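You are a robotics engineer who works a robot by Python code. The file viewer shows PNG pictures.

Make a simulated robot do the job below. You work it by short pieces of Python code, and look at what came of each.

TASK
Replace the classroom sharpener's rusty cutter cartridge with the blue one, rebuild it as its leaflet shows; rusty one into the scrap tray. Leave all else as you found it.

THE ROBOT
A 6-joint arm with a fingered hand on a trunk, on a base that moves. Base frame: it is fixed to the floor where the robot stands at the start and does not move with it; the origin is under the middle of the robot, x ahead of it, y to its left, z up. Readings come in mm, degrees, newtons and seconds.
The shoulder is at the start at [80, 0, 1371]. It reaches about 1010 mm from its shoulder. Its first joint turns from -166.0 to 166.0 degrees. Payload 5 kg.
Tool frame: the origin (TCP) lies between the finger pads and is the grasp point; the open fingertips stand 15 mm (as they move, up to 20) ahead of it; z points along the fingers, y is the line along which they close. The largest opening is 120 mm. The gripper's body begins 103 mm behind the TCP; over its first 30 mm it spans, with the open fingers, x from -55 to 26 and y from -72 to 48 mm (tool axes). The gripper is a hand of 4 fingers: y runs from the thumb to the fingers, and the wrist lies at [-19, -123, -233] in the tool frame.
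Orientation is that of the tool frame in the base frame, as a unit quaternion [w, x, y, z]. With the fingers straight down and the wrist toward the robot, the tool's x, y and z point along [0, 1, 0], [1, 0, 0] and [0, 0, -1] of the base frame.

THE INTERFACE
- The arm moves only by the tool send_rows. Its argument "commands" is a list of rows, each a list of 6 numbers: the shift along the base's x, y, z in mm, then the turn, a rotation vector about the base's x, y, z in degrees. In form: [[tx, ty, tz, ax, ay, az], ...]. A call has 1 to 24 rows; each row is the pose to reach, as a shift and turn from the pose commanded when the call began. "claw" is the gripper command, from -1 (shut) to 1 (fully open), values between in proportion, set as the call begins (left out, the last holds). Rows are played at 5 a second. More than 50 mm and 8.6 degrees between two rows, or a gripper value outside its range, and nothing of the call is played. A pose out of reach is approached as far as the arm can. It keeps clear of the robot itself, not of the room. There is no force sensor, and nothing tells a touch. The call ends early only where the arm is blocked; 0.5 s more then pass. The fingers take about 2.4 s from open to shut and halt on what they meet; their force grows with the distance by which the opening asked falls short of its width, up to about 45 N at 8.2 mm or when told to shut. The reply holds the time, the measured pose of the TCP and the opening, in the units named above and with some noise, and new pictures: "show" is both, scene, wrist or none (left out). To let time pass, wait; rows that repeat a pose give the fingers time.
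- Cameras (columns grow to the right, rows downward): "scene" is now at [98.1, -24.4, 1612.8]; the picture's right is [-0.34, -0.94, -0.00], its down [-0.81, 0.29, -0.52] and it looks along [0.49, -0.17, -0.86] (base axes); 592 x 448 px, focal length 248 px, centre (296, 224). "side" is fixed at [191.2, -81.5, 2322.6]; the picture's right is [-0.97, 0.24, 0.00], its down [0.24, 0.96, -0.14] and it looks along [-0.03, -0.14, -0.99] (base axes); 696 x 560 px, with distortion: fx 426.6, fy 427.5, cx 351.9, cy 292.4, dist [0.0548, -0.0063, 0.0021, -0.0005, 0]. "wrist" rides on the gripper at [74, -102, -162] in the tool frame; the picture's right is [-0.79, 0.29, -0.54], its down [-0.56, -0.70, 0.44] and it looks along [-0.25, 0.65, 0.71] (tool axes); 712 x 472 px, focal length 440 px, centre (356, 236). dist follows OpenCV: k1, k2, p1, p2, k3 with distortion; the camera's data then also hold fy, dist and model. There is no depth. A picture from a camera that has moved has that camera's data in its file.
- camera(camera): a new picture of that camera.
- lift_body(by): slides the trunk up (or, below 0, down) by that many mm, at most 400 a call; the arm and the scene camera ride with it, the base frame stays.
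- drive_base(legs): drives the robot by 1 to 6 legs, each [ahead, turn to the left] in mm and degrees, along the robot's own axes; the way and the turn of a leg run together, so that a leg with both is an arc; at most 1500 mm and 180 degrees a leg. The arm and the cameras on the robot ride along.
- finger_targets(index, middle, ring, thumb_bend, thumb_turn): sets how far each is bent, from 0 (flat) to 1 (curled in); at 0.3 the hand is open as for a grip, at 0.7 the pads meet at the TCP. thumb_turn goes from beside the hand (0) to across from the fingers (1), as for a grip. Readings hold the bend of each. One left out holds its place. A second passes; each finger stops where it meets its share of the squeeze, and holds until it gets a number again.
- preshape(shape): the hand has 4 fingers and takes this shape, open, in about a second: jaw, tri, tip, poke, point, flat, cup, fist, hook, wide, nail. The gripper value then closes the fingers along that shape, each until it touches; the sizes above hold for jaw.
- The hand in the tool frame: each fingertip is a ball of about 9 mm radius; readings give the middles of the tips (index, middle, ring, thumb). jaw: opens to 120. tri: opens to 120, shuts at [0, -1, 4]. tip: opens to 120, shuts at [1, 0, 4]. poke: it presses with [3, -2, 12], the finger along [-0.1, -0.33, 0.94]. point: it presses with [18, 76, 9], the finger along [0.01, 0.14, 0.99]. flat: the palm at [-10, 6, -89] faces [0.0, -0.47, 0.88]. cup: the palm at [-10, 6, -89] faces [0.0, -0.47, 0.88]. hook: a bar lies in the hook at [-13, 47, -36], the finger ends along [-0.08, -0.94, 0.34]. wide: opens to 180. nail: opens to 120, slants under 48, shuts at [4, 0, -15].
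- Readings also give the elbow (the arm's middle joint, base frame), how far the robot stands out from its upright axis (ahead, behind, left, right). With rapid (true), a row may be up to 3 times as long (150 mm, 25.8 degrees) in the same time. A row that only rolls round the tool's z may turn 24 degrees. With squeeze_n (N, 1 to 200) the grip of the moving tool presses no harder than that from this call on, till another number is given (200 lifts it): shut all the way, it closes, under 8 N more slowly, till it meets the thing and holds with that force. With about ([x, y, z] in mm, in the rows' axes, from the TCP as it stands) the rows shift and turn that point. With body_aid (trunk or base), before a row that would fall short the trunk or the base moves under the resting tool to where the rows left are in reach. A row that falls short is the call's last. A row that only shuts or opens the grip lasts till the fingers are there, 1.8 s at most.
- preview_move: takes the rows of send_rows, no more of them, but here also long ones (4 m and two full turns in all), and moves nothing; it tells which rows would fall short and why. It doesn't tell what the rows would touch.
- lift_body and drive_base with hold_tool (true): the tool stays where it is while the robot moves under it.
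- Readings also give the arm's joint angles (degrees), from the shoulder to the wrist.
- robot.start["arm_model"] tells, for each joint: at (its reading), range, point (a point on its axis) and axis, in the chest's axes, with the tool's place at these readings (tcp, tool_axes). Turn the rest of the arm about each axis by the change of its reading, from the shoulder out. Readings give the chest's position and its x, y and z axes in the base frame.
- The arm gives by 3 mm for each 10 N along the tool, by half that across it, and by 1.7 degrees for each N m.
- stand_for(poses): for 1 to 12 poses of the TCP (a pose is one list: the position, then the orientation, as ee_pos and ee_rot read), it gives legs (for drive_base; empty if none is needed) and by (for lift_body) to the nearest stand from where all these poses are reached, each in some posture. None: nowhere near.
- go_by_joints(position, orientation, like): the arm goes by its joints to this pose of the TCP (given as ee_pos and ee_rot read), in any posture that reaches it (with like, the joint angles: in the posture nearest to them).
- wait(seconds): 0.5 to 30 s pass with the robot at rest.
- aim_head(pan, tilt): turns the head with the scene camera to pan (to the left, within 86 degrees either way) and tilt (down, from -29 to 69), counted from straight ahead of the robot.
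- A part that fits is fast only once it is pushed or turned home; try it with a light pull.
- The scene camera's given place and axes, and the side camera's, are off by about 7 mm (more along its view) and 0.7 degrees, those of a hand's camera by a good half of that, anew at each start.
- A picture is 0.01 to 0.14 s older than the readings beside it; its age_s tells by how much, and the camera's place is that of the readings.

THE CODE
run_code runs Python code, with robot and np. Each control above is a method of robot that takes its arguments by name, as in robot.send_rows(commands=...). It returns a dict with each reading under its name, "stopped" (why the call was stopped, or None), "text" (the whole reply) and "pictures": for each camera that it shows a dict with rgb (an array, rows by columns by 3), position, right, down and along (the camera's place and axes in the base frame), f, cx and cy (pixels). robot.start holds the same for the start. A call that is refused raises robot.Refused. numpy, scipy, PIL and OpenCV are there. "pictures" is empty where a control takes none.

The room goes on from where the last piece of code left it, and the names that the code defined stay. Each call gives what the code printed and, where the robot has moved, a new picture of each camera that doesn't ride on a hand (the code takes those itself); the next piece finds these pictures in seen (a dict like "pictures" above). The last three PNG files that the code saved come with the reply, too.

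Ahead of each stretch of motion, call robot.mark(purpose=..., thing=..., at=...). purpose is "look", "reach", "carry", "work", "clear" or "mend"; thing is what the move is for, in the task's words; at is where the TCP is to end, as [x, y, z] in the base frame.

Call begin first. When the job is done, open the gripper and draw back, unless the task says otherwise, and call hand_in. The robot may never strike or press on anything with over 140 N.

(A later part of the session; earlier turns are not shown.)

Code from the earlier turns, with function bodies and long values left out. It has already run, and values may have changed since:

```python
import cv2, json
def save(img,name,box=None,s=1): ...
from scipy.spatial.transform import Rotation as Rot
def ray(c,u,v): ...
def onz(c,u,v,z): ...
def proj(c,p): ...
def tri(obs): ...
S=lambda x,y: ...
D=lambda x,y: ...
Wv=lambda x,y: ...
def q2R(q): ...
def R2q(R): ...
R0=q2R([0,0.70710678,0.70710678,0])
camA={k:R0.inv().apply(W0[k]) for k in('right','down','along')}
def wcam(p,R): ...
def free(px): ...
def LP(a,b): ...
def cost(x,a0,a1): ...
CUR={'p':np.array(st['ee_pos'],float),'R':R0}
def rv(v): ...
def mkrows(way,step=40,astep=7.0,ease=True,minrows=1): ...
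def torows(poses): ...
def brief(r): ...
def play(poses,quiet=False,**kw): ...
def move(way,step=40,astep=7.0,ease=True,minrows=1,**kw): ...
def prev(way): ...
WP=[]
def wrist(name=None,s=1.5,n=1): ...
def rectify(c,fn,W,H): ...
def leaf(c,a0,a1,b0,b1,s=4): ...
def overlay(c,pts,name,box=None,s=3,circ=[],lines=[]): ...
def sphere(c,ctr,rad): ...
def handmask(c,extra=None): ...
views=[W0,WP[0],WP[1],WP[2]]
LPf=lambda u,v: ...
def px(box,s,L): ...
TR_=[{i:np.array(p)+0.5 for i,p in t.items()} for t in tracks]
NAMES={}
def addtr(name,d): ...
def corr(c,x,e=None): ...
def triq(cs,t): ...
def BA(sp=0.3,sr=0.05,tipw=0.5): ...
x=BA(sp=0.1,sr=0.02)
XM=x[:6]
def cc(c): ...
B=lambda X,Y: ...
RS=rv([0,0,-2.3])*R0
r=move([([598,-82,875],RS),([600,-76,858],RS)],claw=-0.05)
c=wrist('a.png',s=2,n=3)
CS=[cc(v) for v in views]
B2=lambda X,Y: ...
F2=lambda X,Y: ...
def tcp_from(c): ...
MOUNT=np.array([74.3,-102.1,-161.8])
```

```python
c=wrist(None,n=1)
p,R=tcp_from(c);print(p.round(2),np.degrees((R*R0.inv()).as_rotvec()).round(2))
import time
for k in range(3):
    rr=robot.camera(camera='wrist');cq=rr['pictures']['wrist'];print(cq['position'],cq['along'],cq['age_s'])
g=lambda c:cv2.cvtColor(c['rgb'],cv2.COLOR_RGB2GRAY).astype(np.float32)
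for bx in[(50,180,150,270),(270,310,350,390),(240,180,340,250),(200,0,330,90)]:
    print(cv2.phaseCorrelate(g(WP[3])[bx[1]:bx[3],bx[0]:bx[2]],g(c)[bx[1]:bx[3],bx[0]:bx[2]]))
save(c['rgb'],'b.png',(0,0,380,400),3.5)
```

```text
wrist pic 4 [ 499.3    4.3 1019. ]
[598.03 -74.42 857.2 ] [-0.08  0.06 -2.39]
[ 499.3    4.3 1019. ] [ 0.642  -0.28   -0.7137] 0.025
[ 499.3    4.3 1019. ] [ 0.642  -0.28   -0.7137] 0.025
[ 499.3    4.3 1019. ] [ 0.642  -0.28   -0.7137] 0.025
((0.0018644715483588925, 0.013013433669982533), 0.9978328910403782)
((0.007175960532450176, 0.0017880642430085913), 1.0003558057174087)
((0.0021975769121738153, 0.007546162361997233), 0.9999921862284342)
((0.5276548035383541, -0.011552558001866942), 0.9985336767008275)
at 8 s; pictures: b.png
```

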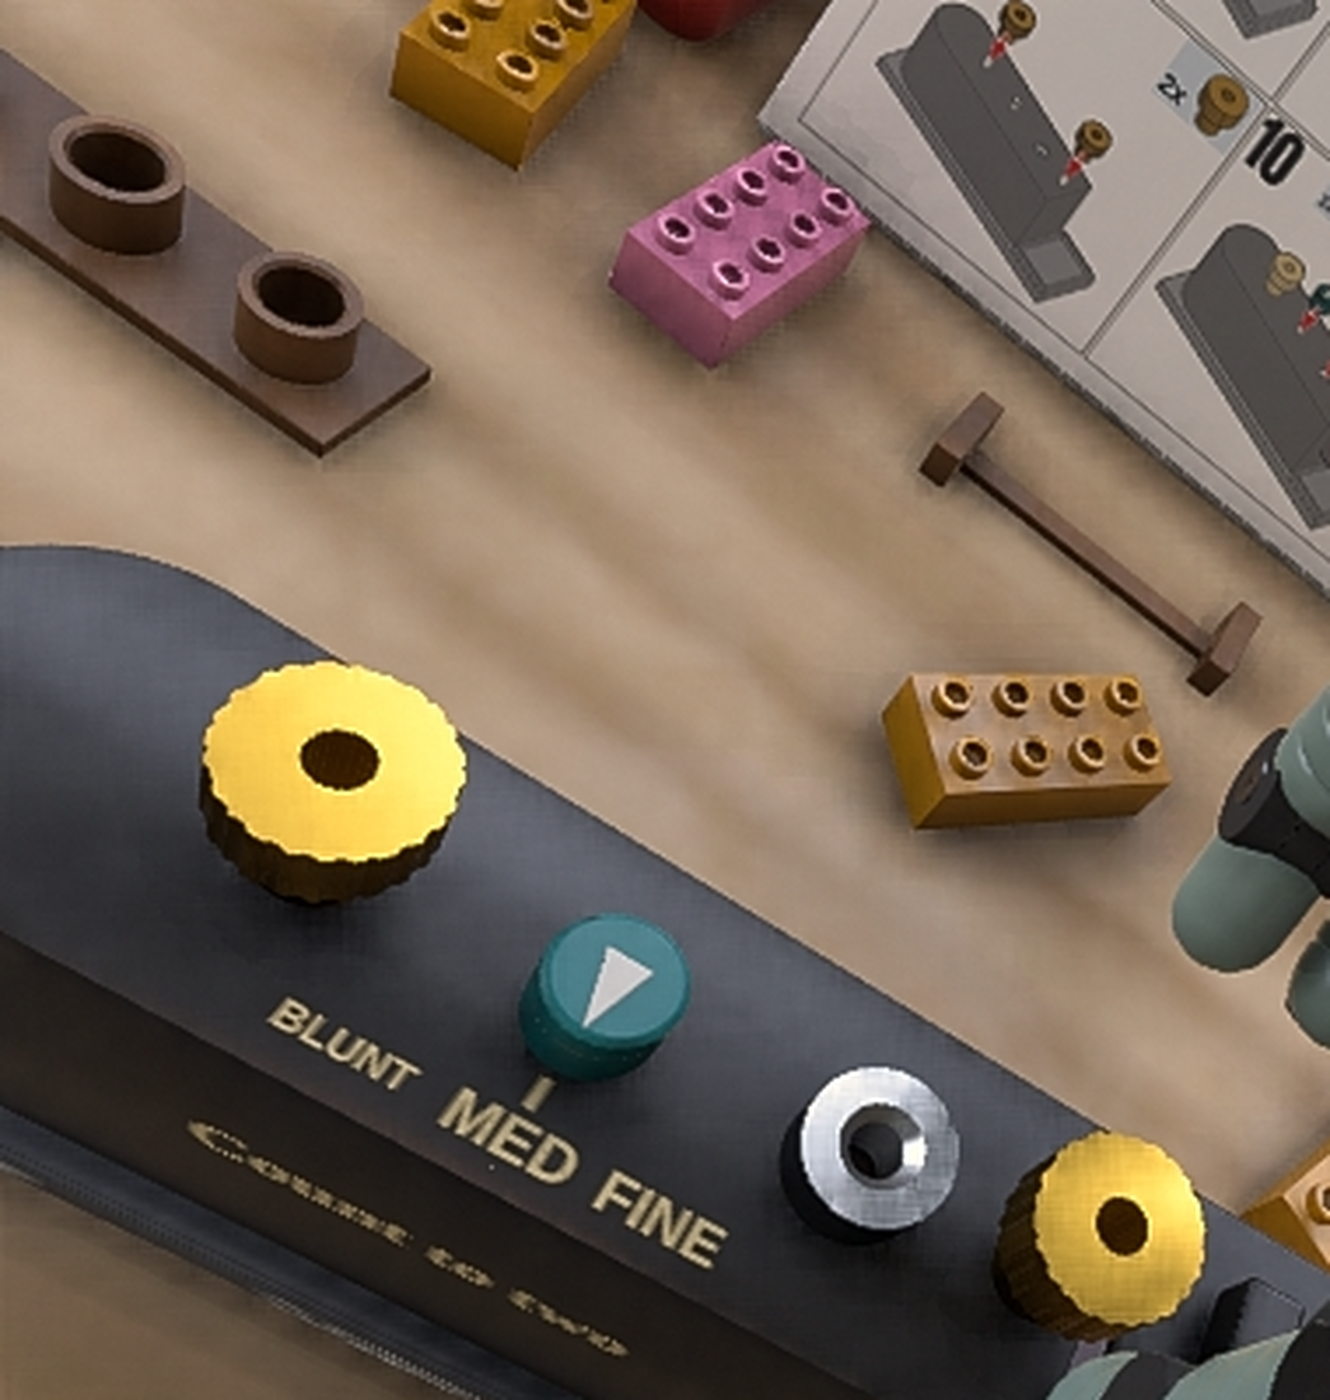

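```python
def addobs(name,i,L,start=0):
    for k,q in enumerate(L):
        if q is not None: TR_[NAMES[f'{name}{k+start}']][i]=q
addobs('pink',4,px((0,0),3.5,[(677,229),(716,205),(752,182),(788,160),(731,275),(769,249),(805,225),(839,202)]))
addobs('rest',4,px((0,0),3.5,[(983,392),(1005,408),(934,444),(957,461),(1240,602),(1261,619),(1199,657),(1222,675),(919,468),(941,486),(1186,679),(1208,696)]))
addobs('orB',4,px((100,170),4.5,[(996,127),(926,128)]))
addtr('orB2_',{3:px((0,140),4.5,[(913,206),(991,209),(928,276),(1007,277),(1081,279),(1154,280)]),4:px((100,170),4.5,[(777,130),(853,129),(801,207),(878,205),(950,202),(1021,200)])})
addtr('top',{3:px((0,140),4.5,[(887,745),(632,652),(271,497),(232,570),(317,409),(370,443)]),4:px((100,170),4.5,[(993,811),(684,708),(301,558),(245,640),(332,450),(390,485)])})
addtr('rack',{3:px((0,0),4,[(131,308),(279,397),(150,470)]),4:px((0,0),3.5,[(300,294),(431,371),(321,447)])})
for sp,sr in((0.5,0.1),(0.1,0.02)):
    x=BA(sp=sp,sr=sr)
    CSx=[corr(views[i],x[:6],x[6+6*i:12+6*i]) for i in range(len(views))]
    for n,k in NAMES.items():
        if n[:3] in('top','rac') or n in('pink0','pink7','orB0','orB2_0','orB2_5','orA0','lid0','rest8','rest11'): print(n,triq(CSx,TR_[k]).round(1),end='; ')
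    print()
```

```text
cost 24.364608013289676 660 mount [ 1.17 -1.15 -1.24 -0.08  0.25  0.02] sd [0.89 0.93 2.03 0.16 0.15 0.14]
[[ 0.22 -0.12 -0.02  0.02  0.03 -0.07]
 [-0.04  0.08 -0.06  0.03  0.02  0.02]
 [ 0.06 -0.18  0.02 -0.06 -0.02  0.01]
 [-0.61 -0.12 -0.02 -0.03 -0.06  0.  ]
 [ 0.36  0.3   0.11  0.01  0.03  0.  ]]
pink0 [808.8  85.7 743.9]; pink7 [852.1  62.7 746. ]; rest8 [810.9   8.4 722.5]; rest11 [801.2 -90.2 723.3]; orA0 [ 668.8 -155.5  742.6]; lid0 [ 623.4 -131.1  795.8]; orB0 [764.4 -62.9 744.1]; orB2_0 [733.  -26.6 744. ]; orB2_5 [751.2 -73.3 744.8]; top0 [595.2 -74.  829.8]; top1 [596.4 -41.3 812.5]; top2 [589.4   2.4 815.5]; top3 [583.8   2.5 803.3]; top4 [601.7   5.9 815.5]; top5 [601.8  -1.1 814.6]; rack0 [732.4 128.  738.9]; rack1 [746.5 105.8 723.4]; rack2 [714.8 109.8 720.9]; 
cost 36.407277519990494 660 mount [ 1.6  -2.28 -2.52 -0.08  0.29 -0.  ] sd [0.62 0.58 0.84 0.09 0.1  0.05]
[[ 0.02 -0.03 -0.   -0.01 -0.   -0.01]
 [-0.02  0.05 -0.01  0.01  0.01  0.01]
 [ 0.02 -0.06  0.01 -0.02 -0.01 -0.  ]
 [-0.15 -0.04 -0.02 -0.    0.01 -0.01]
 [ 0.1   0.07  0.01  0.01 -0.    0.01]]
pink0 [807.6  85.5 746.7]; pink7 [850.8  62.6 748.8]; rest8 [809.6   8.5 725.6]; rest11 [799.7 -89.5 726.6]; orA0 [ 668.9 -154.9  744.2]; lid0 [ 623.6 -130.5  797.4]; orB0 [763.1 -62.4 747.2]; orB2_0 [731.9 -26.3 747.2]; orB2_5 [749.9 -72.7 748.1]; top0 [594.8 -73.4 832.5]; top1 [596.  -40.9 815.3]; top2 [589.    2.7 818.2]; top3 [583.5   2.7 806.3]; top4 [601.4   6.1 818.1]; top5 [601.5  -0.9 817.3]; rack0 [731.7 127.7 741.6]; rack1 [745.4 105.4 726.5]; rack2 [713.8 109.4 724.1];
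at 8 s; pictures: none, as the robot has not moved
```

```python
x=BA(sp=0.45,sr=0.07); XM=x[:6]
CS=[corr(views[i],x[:6],x[6+6*i:12+6*i]) for i in range(len(views))]
NR=triq(CS,TR_[NAMES['top0']]); print(NR)
NL=onz(CS[4],339/3.5,759/3.5,NR[2]); print(NL,np.linalg.norm(NL-NR))
LOG=[]
def est(r,c=None):
    p=np.array(r['ee_pos'],float)
    if c is not None: p=(p+tcp_from(c)[0])/2
    LOG.append((CUR['p'].copy(),p)); print('est',p.round(2),'err',(p-CUR['p']).round(2)); return p
r=move([([596.7,-75.8,842],RS),([596.7,-75.8,829],RS)],step=12,claw=-0.2)
c=wrist(None); p=est(r,c); print(r['fingertips'])
overlay(cc(c),[NR],'b.png',(220,200,460,460),5,circ=[(NR,14),(NR-[0,0,12],14),(NR,4)])
```

```text
cost 25.405612143313423 660 mount [ 1.15 -1.25 -1.42 -0.08  0.27  0.02] sd [0.85 0.88 1.79 0.14 0.14 0.11]
[[ 0.18 -0.14 -0.04  0.    0.02 -0.05]
 [-0.06  0.13 -0.07  0.03  0.02  0.01]
 [ 0.08 -0.2   0.02 -0.05 -0.02  0.01]
 [-0.57 -0.12  0.03 -0.02 -0.05 -0.  ]
 [ 0.35  0.3   0.06  0.02  0.03  0.  ]]
[595.14005888 -73.95224332 829.94559471]
[598.64797518  44.21278628 829.94559471] 118.2170871637179
t 9.4 pos [597.2, -74.1, 827.3] rotvs R0 [-0.1 -0.1 -2.3] w 45.8 stop None
wrist pic 5 [499.2   4.  989.2]
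est [597.94 -74.11 827.44] err [ 1.24  1.69 -1.56]
[[11.6, 32.5, 5.6], [-10.9, 32.6, 5.3], [-32.8, -8.5, -65.5], [0.4, -33.7, 4.2]]
at 9 s; pictures: scene, side, b.png
```

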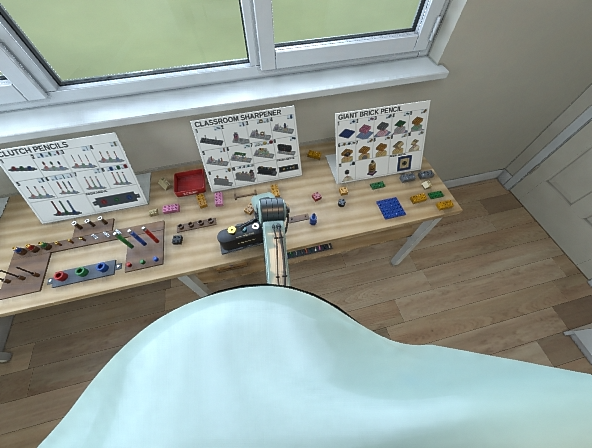

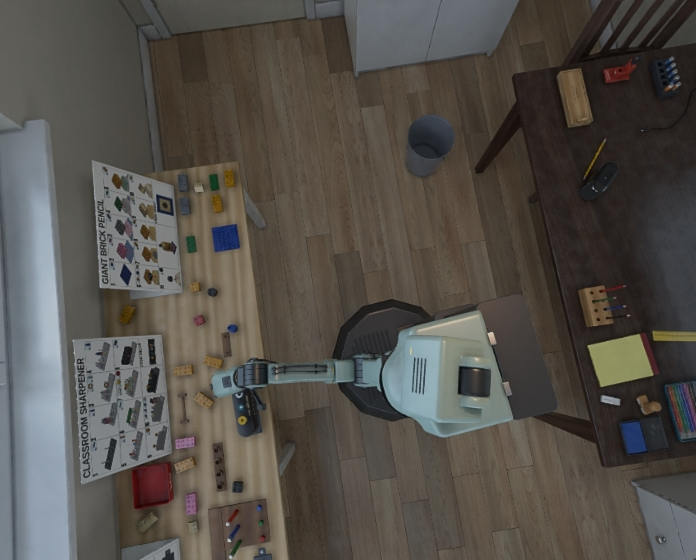

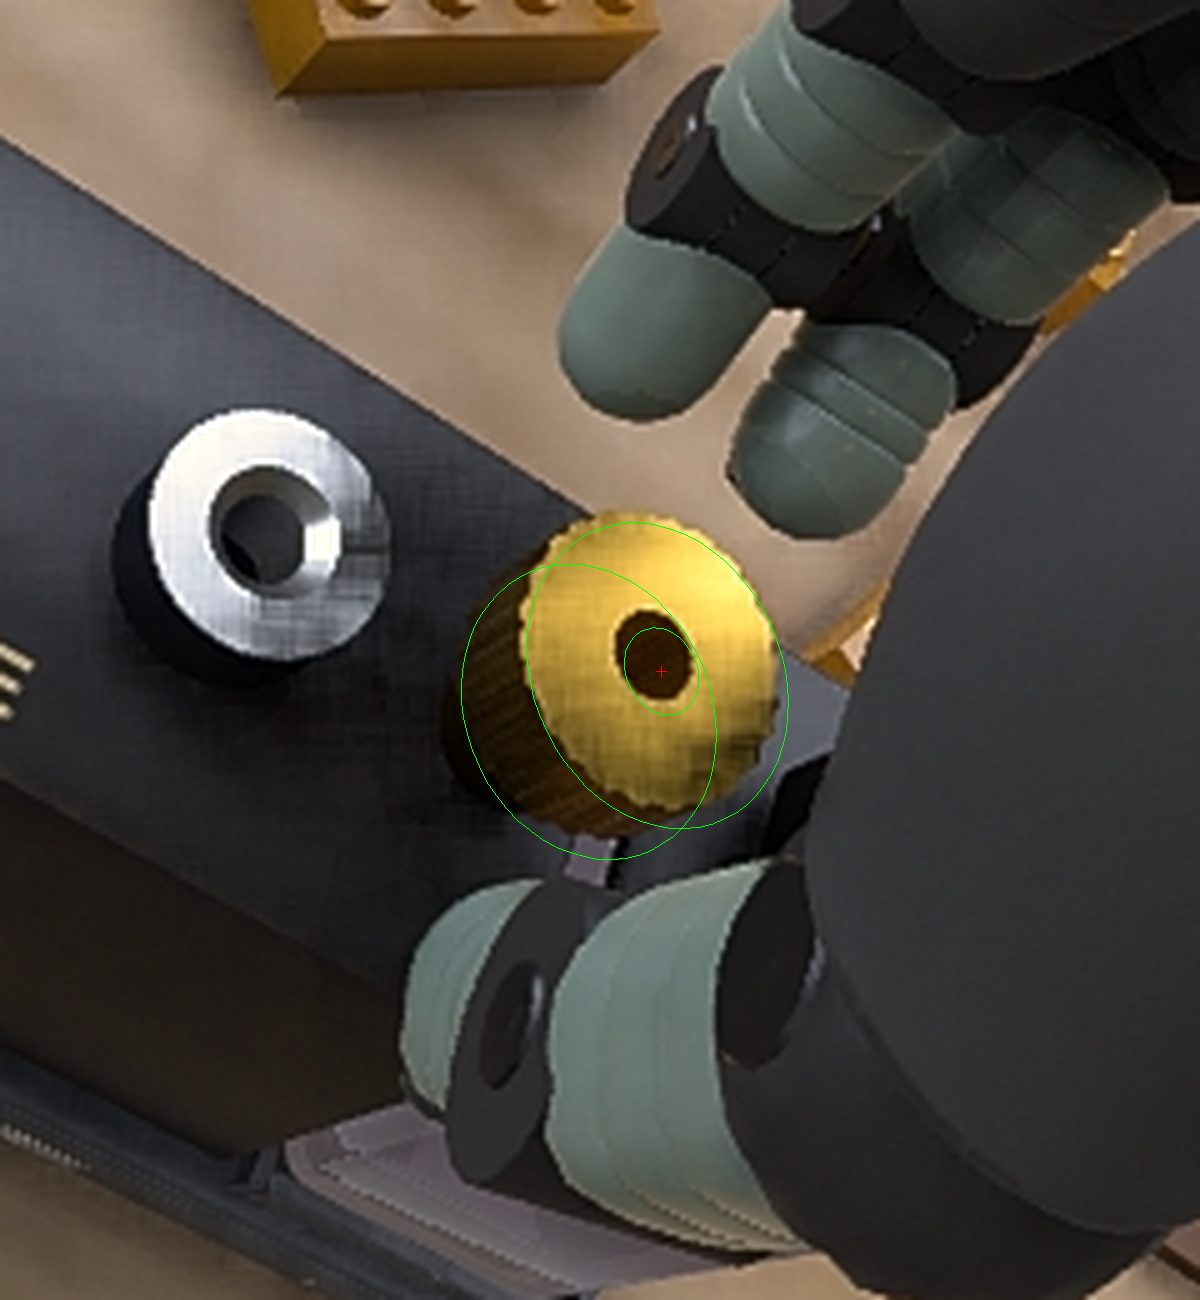

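```python
CUR['p']=CUR['p']+np.array([0.3,1.5,-1.4])
r=move([([595.0,-74.0,828],RS)],minrows=2,claw=-1,squeeze_n=25)
r=move([([595.0,-74.0,828],RS)],minrows=2)
c=wrist(None); p=est(r,c); print(r['fingertips'],r['bend'])
G1=(cc(c),r)
save(c['rgb'],'a.png',(220,200,460,460),4)
robot.mark(purpose='work',thing='right thumb nut: pull it off its post',at=[595,-74,834])
r=move([([595.0,-74.0,833],RS)],minrows=3)
c=wrist(None); p=est(r,c); print(r['fingertips'],r['bend'])
save(c['rgb'],'b.png',(220,200,460,460),4)
```

```text
t 10.2 pos [595.4, -74.5, 829.1] rotvs R0 [ 0.  -0.2 -2.4] w 27.7 stop None
t 11.1 pos [595.7, -74.3, 828.7] rotvs R0 [ 0.1 -0.1 -2.4] w 18.0 stop None
wrist pic 6 [496.4   3.5 989.4]
est [595.83 -74.56 828.31] err [ 0.83 -0.56  0.31]
[[12.2, 18.3, 4.5], [-11.9, 17.2, 3.9], [-33.1, -8.0, -69.7], [0.4, -18.6, 3.4]] [0.64, 0.65, 0.97, 0.64, 1.0]
t 12.2 pos [594.5, -74.5, 828.7] rotvs R0 [-0.1 -0.1 -2.3] w 15.1 stop None
wrist pic 7 [496.1   3.2 991.5]
est [594.85 -74.74 829.18] err [-0.15 -0.74 -3.82]
[[12.4, 17.1, 5.1], [-11.3, 16.9, 4.1], [-33.0, -5.6, -78.0], [0.4, -18.6, 3.4]] [0.64, 0.65, 1.0, 0.64, 1.0]
at 12 s; pictures: scene, side, a.png, b.png
```

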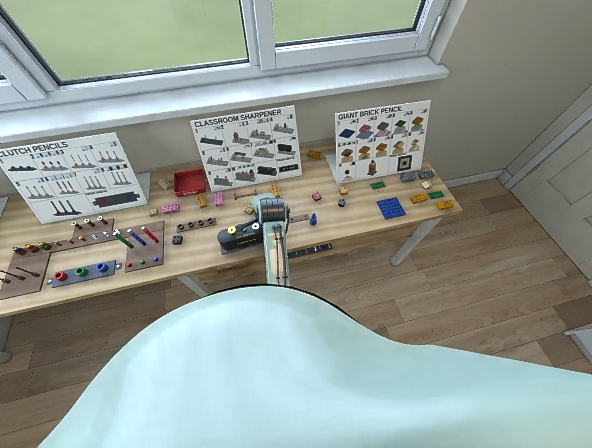

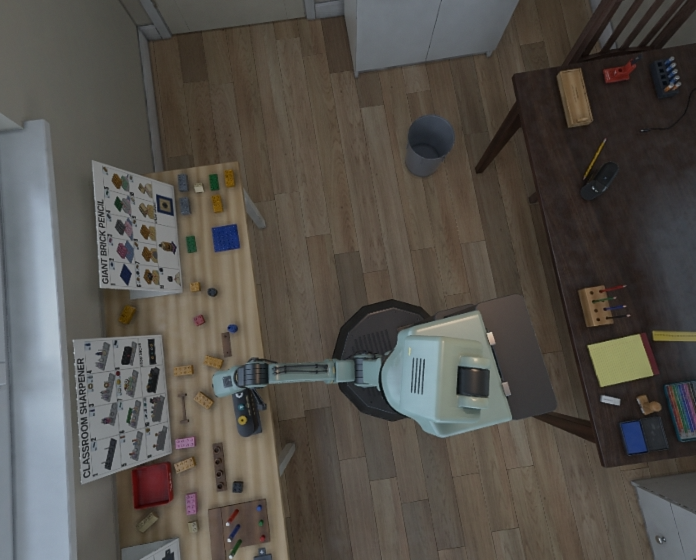

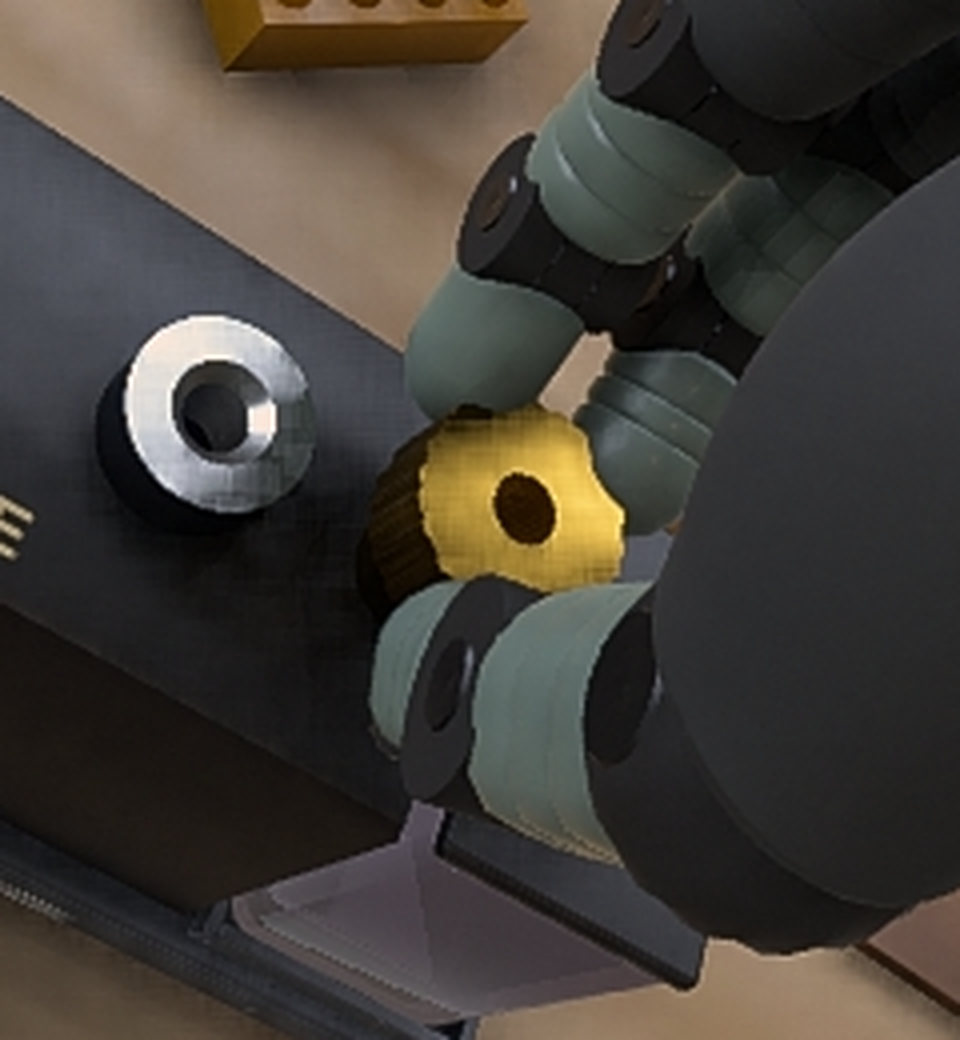

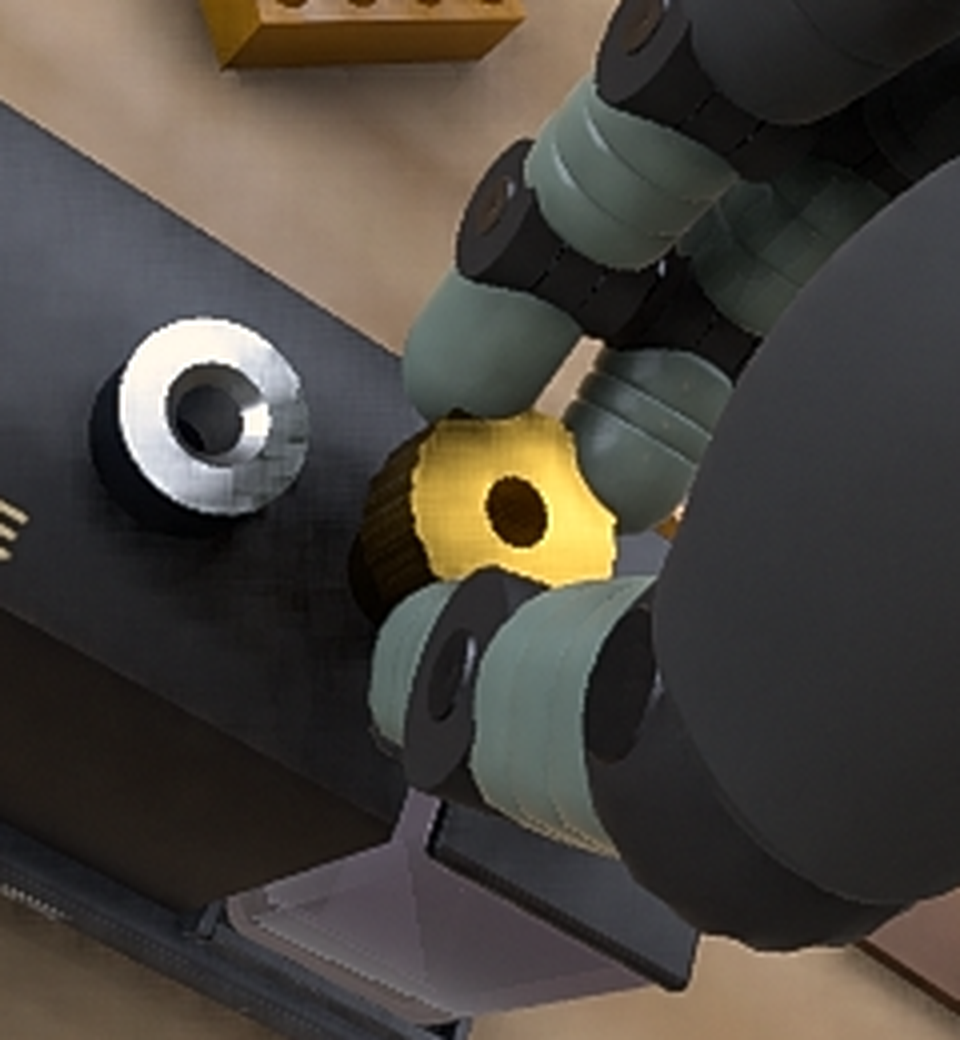

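```python
r=move([([595.0,-74.0,836.5],RS)],minrows=3)
c=wrist(None); p=est(r,c); print(r['fingertips'],r['bend'])
save(c['rgb'],'b.png',(220,200,460,460),4)
save(leaf(WP[1],0.0,0.5,0.0,0.33,7),'a.png')
```

```text
t 13.2 pos [595.7, -73.2, 831.7] rotvs R0 [ 0.  -0.2 -2.3] w 14.8 stop None
wrist pic 8 [497.5   4.3 993.7]
est [596.09 -73.55 831.75] err [ 1.09  0.45 -4.75]
[[12.4, 17.1, 5.1], [-11.3, 16.9, 4.1], [-33.0, -5.6, -78.0], [0.4, -18.6, 3.4]] [0.64, 0.65, 1.0, 0.64, 1.0]
at 13 s; pictures: scene, side, b.png, a.png
```

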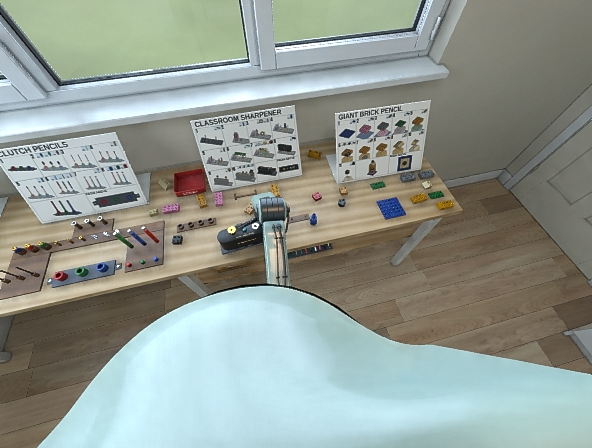

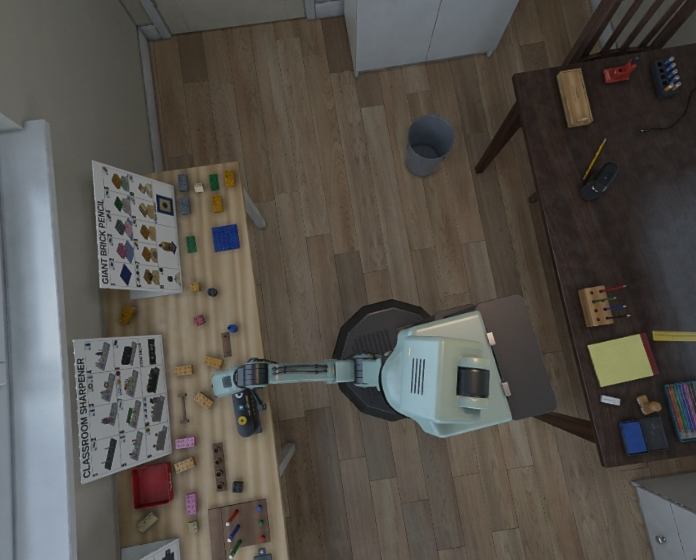

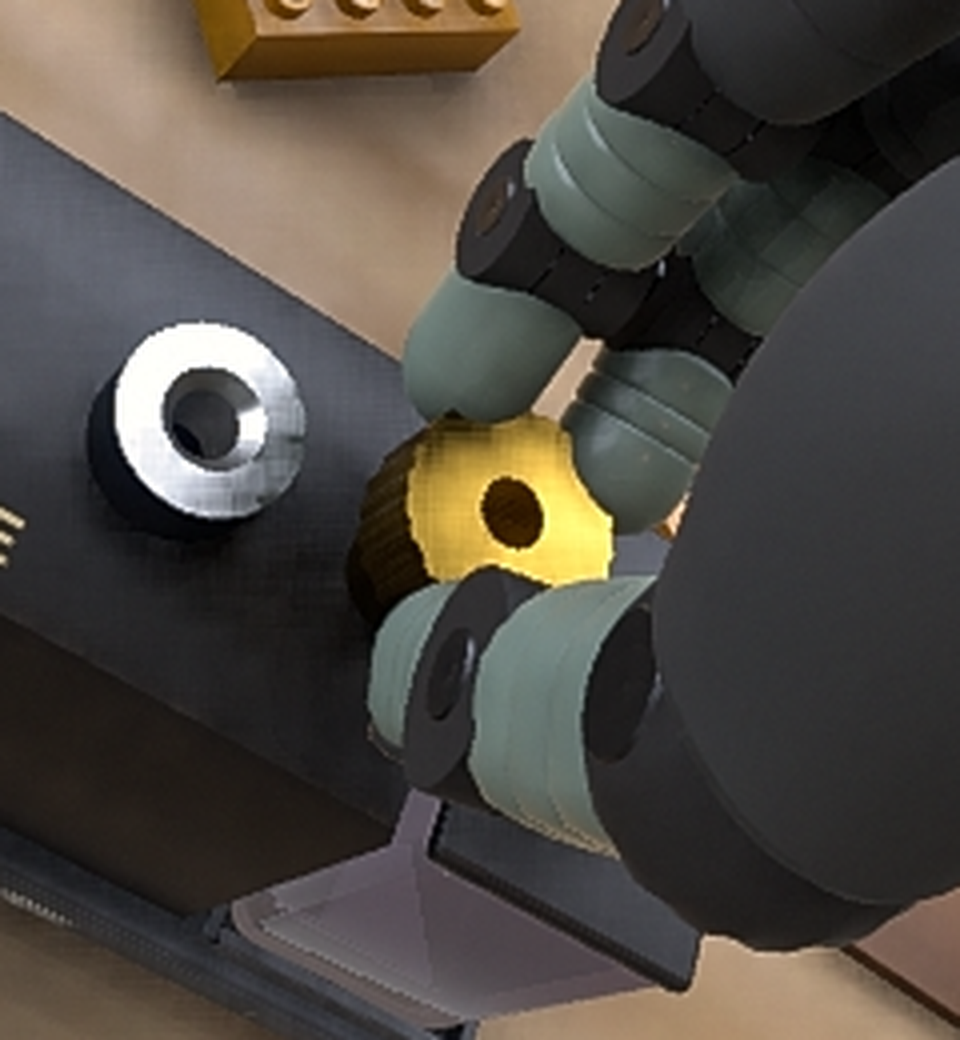

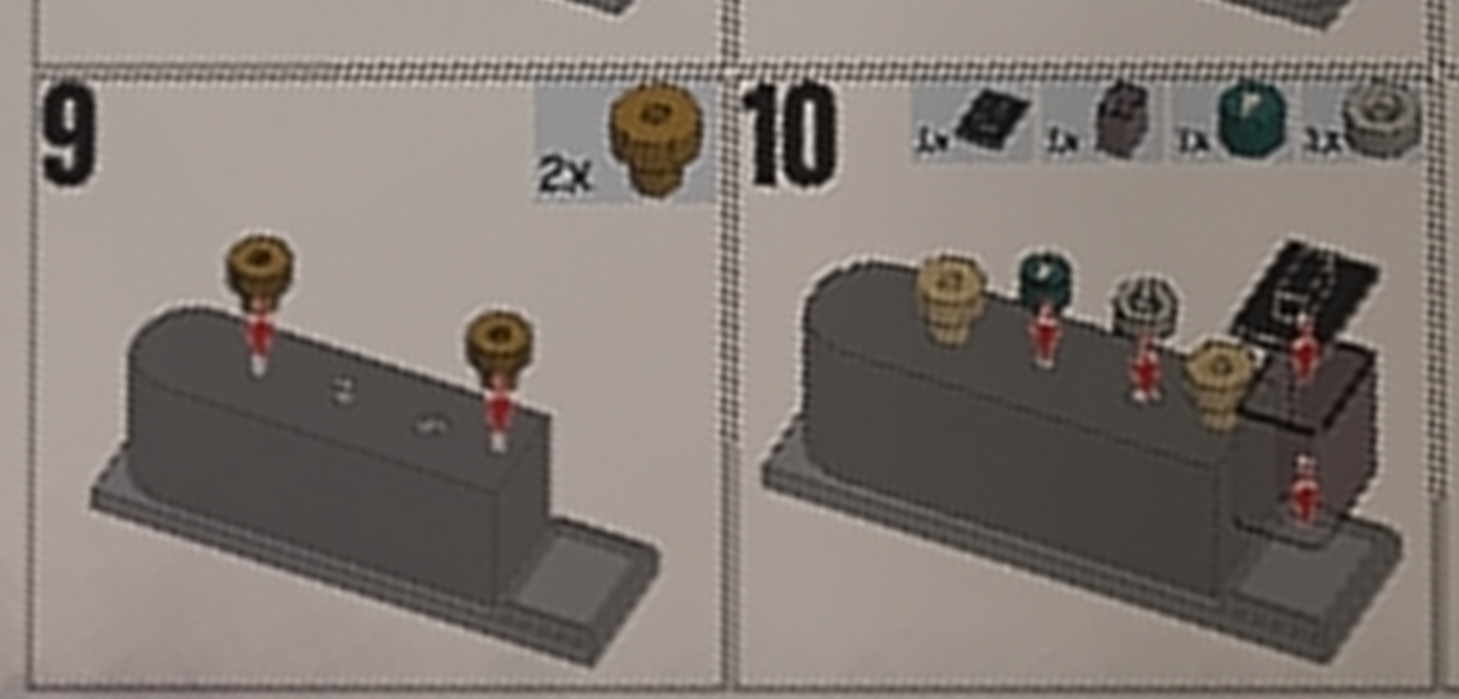

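```python
robot.mark(purpose='work',thing='right thumb nut: unscrew',at=[595,-74,829])
def Rz(a): return rv([0,0,a])*R0
r=move([([595.2,-74.2,828.5],RS)],minrows=2)
c0=wrist(None); p=est(r,c0)
r=move([([595.2,-74.2,828.5],Rz(15))],astep=5)
c=wrist(None); p=est(r,c); print(r['fingertips'],r['bend']); print(r['text'])
def top(c,z,x0,x1,y0,y1,s=5):
    # view from above, +x up, +y left
    W=int((y1-y0)*s);H=int((x1-x0)*s)
    d=dict(c);d['cx']=c['cx']-0.5;d['cy']=c['cy']-0.5
    return rectify(d,lambda u,v:np.concatenate([x1-(v+0.5)/s,y1-(u+0.5)/s,np.full(u.shape,z)],-1),W,H)
save(np.vstack([top(cc(c0),803,555,640,-110,70,7),top(cc(c),803,555,640,-110,70,7)]),'a.png')
save(np.hstack([c0['rgb'][260:400,280:420],c['rgb'][260:400,280:420]]),'b.png',None,5)
```

```text
t 13.9 pos [595.4, -74.9, 828.6] rotvs R0 [-0.1 -0.4 -2.3] w 15.3 stop None
wrist pic 9 [496.3   4.2 991. ]
est [595.73 -74.58 829.16] err [ 0.53 -0.38  0.66]
t 15.3 pos [595.2, -75.3, 828.6] rotvs R0 [-0.2 -0.2 15. ] w 15.1 stop None
wrist pic 10 [478.3 -30.4 990.8]
est [595.86 -75.68 828.98] err [ 0.66 -1.48  0.48]
[[12.4, 17.1, 5.1], [-10.9, 16.7, 5.5], [-33.0, -5.6, -78.0], [0.4, -18.6, 3.4]] [0.64, 0.65, 1.0, 0.64, 1.0]
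time_s: 15.3
ee_pos: [595.2, -75.3, 828.6]
ee_rot: [0.002, 0.609, 0.793, 0.0]
gripper_width: 15.1
shape: tri
bend: [0.64, 0.65, 1.0, 0.64, 1.0]
fingertips: [[12.4, 17.1, 5.1], [-10.9, 16.7, 5.5], [-33.0, -5.6, -78.0], [0.4, -18.6, 3.4]]
joint angles: [17.5, 7.3, 0.0, 104.5, 19.2, -79.7, -30.5]
elbow: [165.7, -25.5, 972.9]
joints allow a turn about the tool's z of: [120.0, -80.0]
trunk travel left (down, up): [-650.0, 190.0]
robot x, y, heading: [2.4, 0.2, -0.1]
stands out: [664.0, 296.0, 338.0, 338.0]
chest position: [1.0, 0.2, 1371.5]
chest axes: [[1.0, 0.0, -0.0007], [0.0, 1.0, 0.0004], [0.0007, -0.0004, 1.0]]
head pan, tilt: [-19.6, 58.8]
at 15 s; pictures: scene, side, a.png, b.png
```

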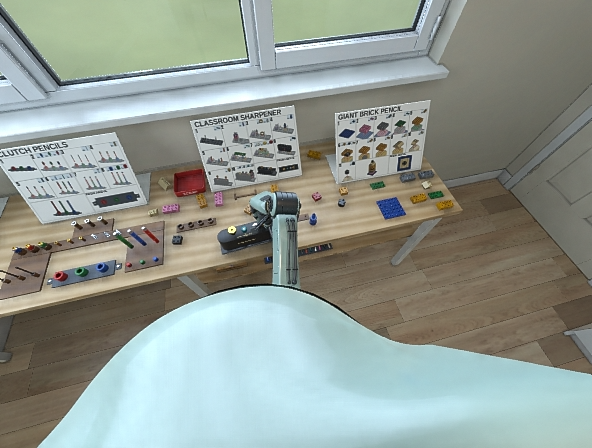

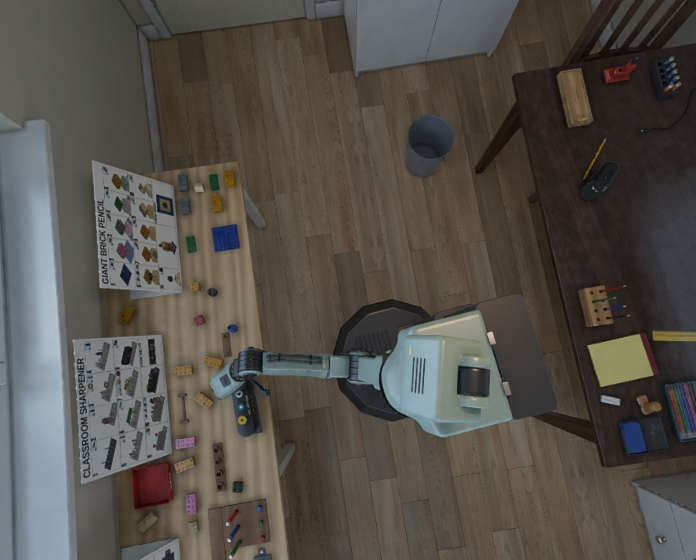

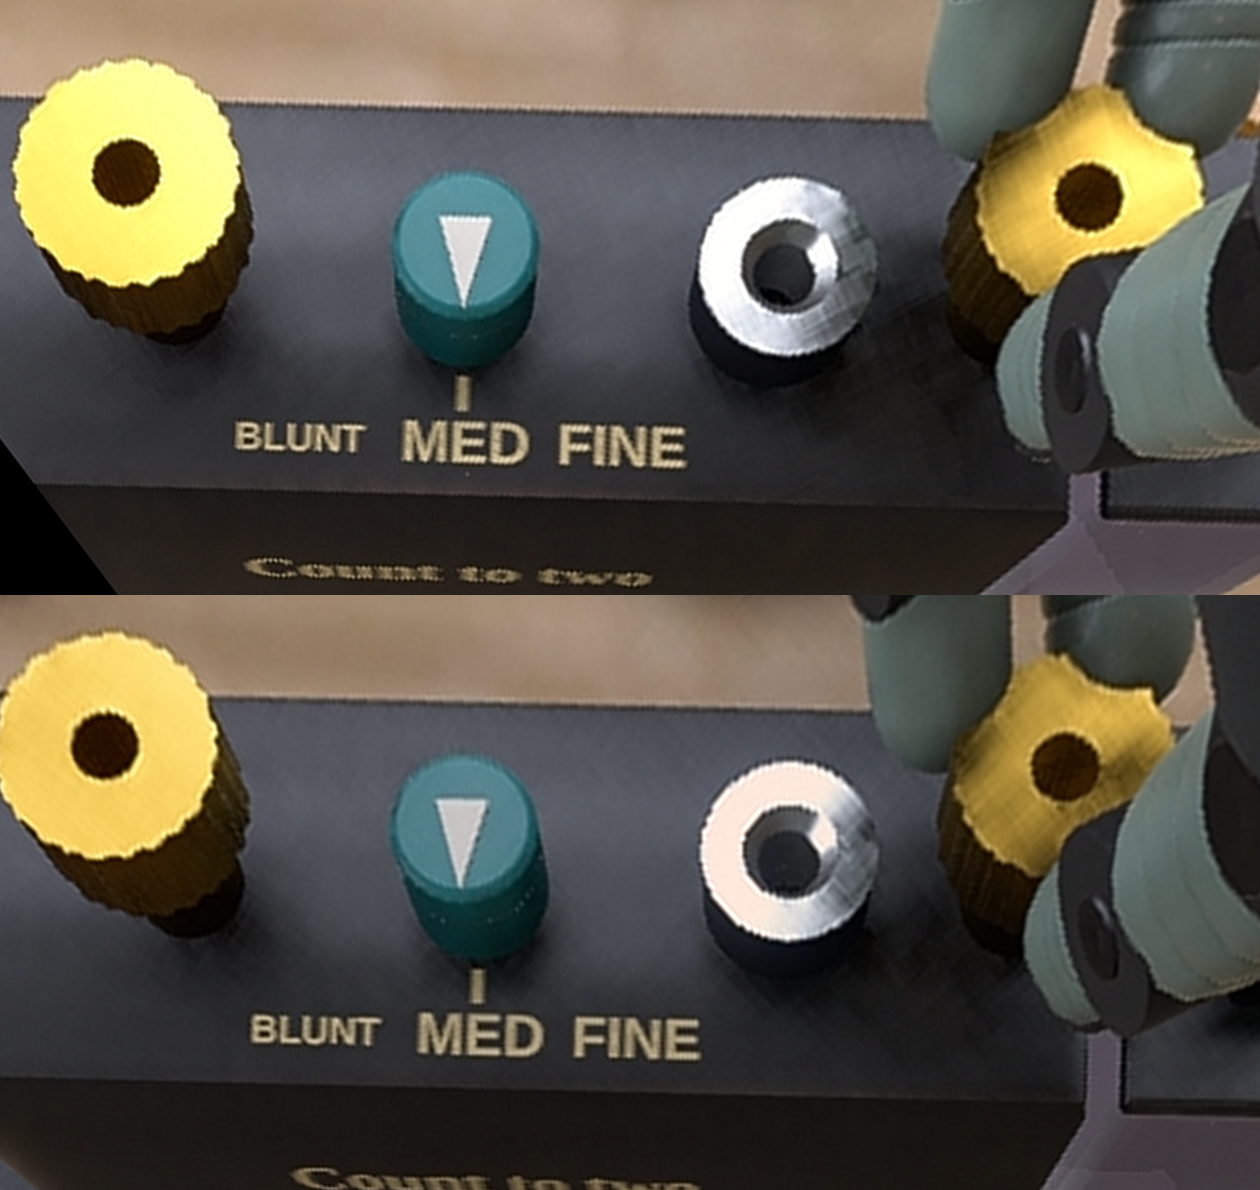

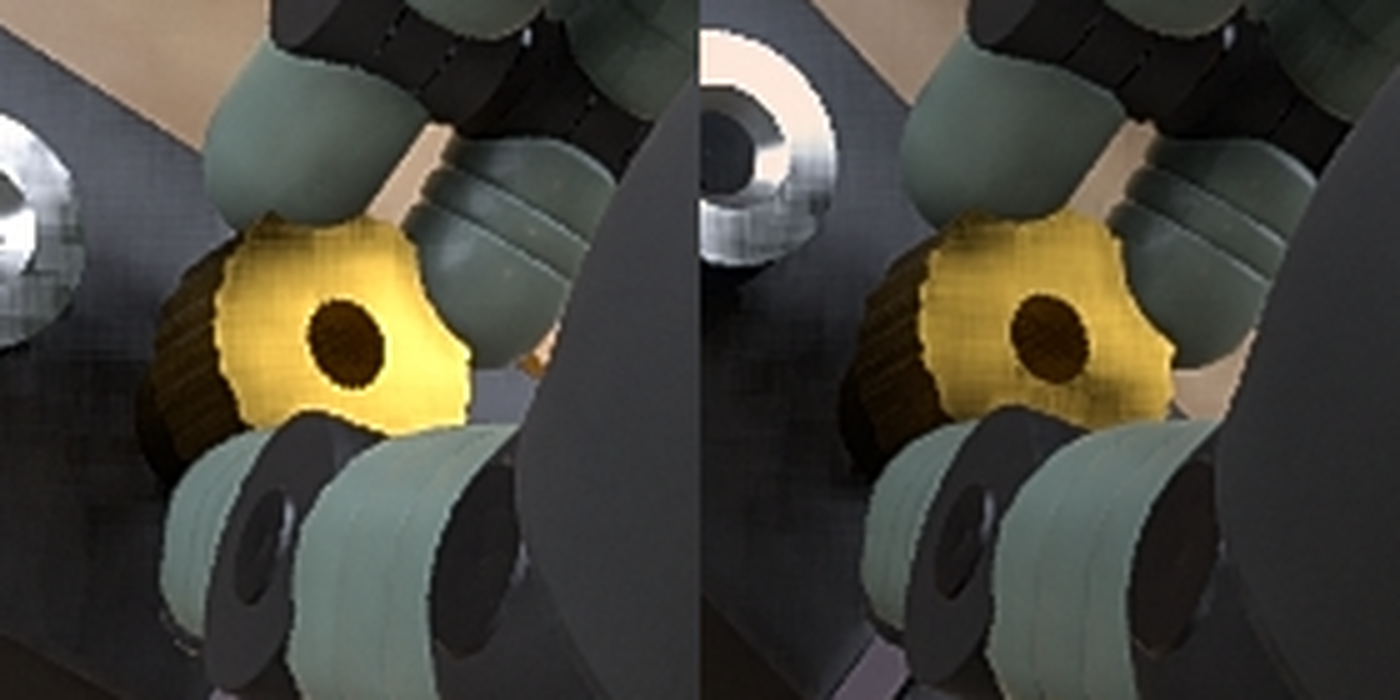

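```python
prev([([595.2,-74.2,830],Rz(a)) for a in (30,60,90,105,120,130)])
r=move([([595.2,-74.2,830.3],Rz(30)),([595.2,-74.2,830.5],Rz(100))],astep=7)
c=wrist('a.png'); p=est(r,c); print(r['text'])
save(np.hstack([c0['rgb'][260:400,280:420],c['rgb'][260:400,280:420]]),'b.png',None,5)
```

```text
would fall short: row 4, 5, 6 (row 4: joint 5 at its end (1 is at the shoulder); short by 2.0 mm and 4.0 degrees; the last pose is in reach with the trunk moved by 50.0 mm; with body_aid the robot looks for a place from which the rows are in reach)
fingertips at the last pose, as now bent (base frame): [[574.0, -70.0, 827.0], [592.0, -55.0, 827.0], [623.0, -58.0, 910.0], [607.0, -90.0, 829.0]]
t 18.5 pos [596.6, -75.6, 828.6] rotvs R0 [ 0.   0.  99.9] w 14.7 stop None
wrist pic 11 [ 541.  -188.2  991.8]
est [596.9  -75.23 829.39] err [ 1.7  -1.03 -1.11]
time_s: 18.5
ee_pos: [596.6, -75.6, 828.6]
ee_rot: [0.0, -0.086, 0.996, 0.0]
gripper_width: 14.7
shape: tri
bend: [0.64, 0.65, 1.0, 0.64, 1.0]
fingertips: [[12.4, 17.1, 5.1], [-10.7, 16.0, 3.5], [-33.0, -5.6, -78.0], [0.5, -19.0, 3.9]]
joint angles: [19.2, 31.6, 0.0, 68.0, 35.5, -114.9, -108.3]
elbow: [315.5, -80.4, 1044.7]
joints allow a turn about the tool's z of: [200.0, 0.0]
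trunk travel left (down, up): [-650.0, 190.0]
robot x, y, heading: [2.3, 0.2, -0.1]
stands out: [685.0, 296.0, 338.0, 338.0]
chest position: [0.8, 0.1, 1371.5]
chest axes: [[1.0, 0.0, -0.0006], [0.0, 1.0, 0.0004], [0.0006, -0.0004, 1.0]]
head pan, tilt: [-19.6, 58.8]
at 19 s; pictures: scene, side, a.png, b.png
```

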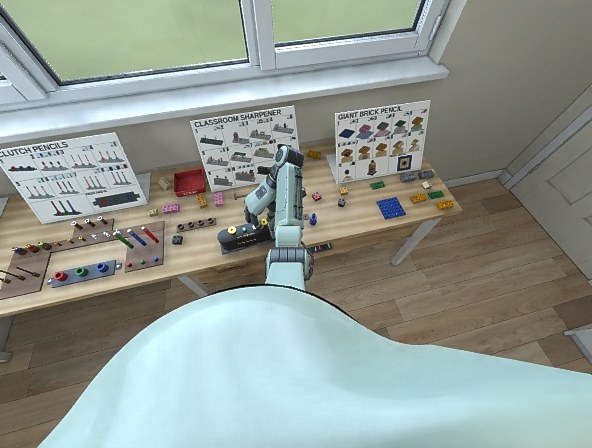

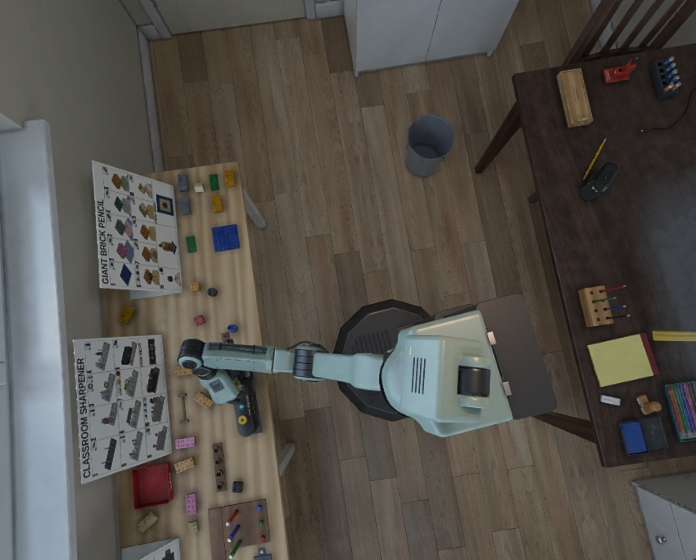

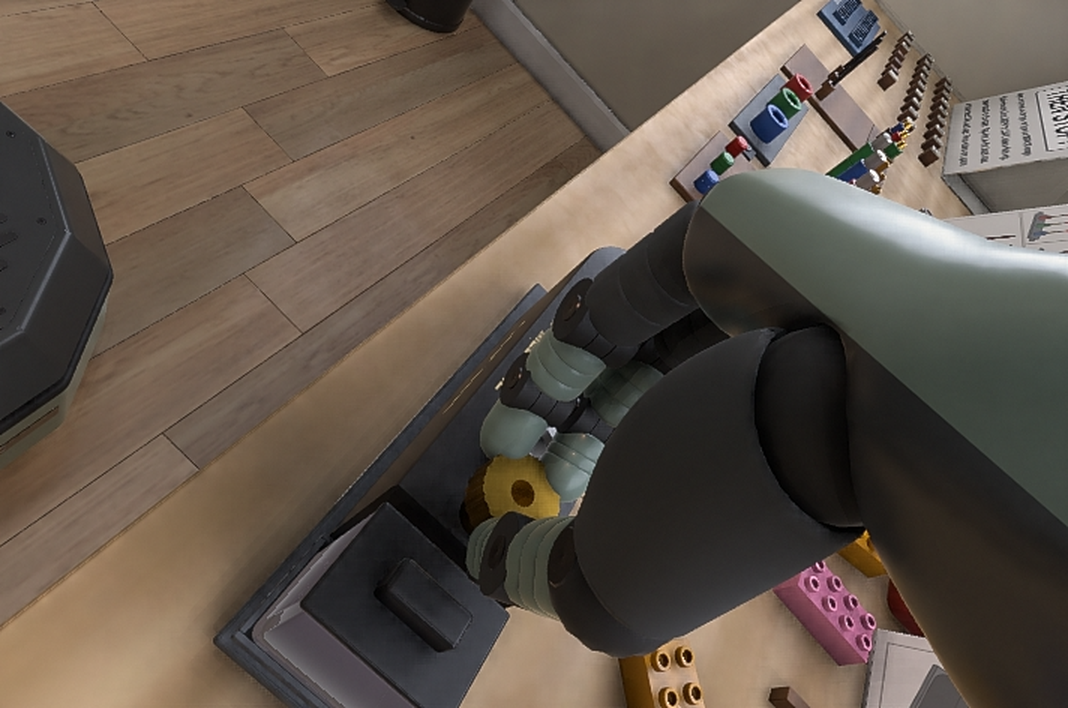

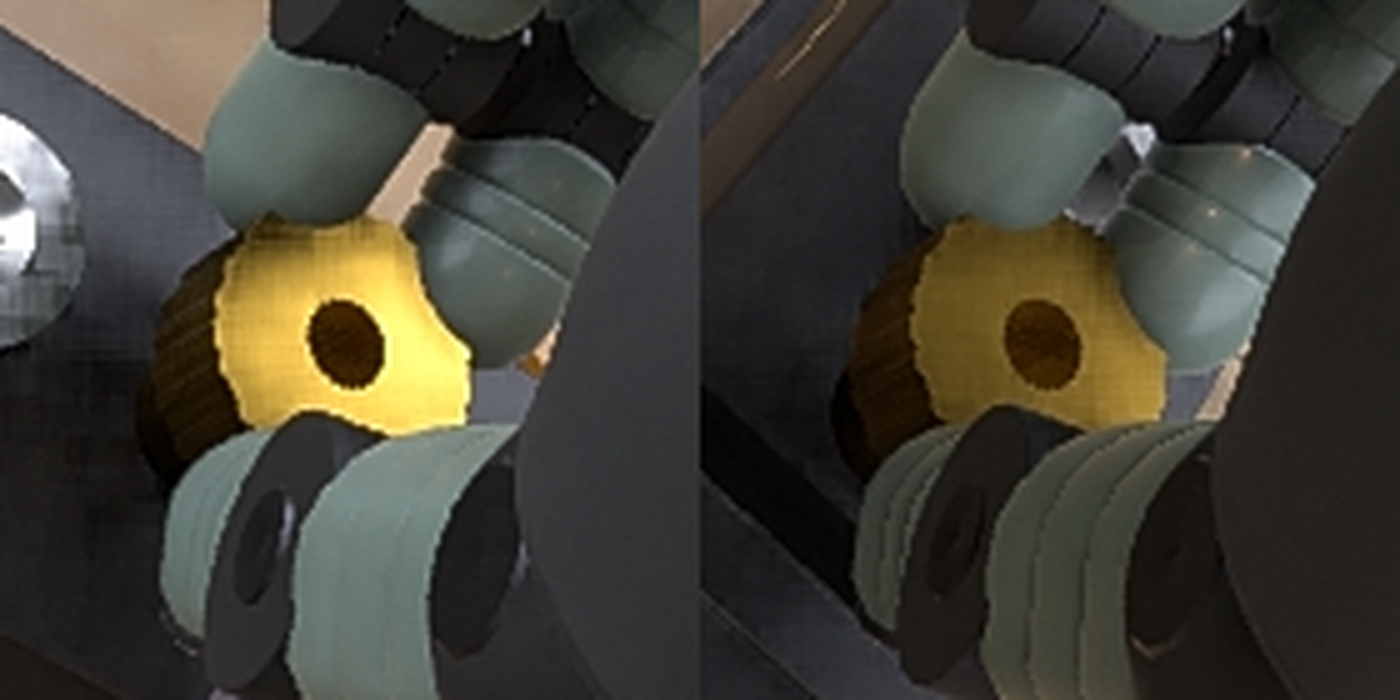

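```python
r=move([([595.2,-74.2,833],Rz(100))],minrows=2)
c2=wrist(None); p=est(r,c2)
save(np.hstack([c['rgb'][240:472,130:420],c2['rgb'][240:472,130:420]]),'b.png',None,2.7)
```

```text
t 19.0 pos [596.8, -75.7, 828.7] rotvs R0 [ 0.   0.  99.9] w 14.7 stop None
wrist pic 12 [ 541.8 -189.   992. ]
est [597.02 -75.7  829.39] err [ 1.82 -1.5  -3.61]
at 19 s; pictures: scene, side, b.png
```

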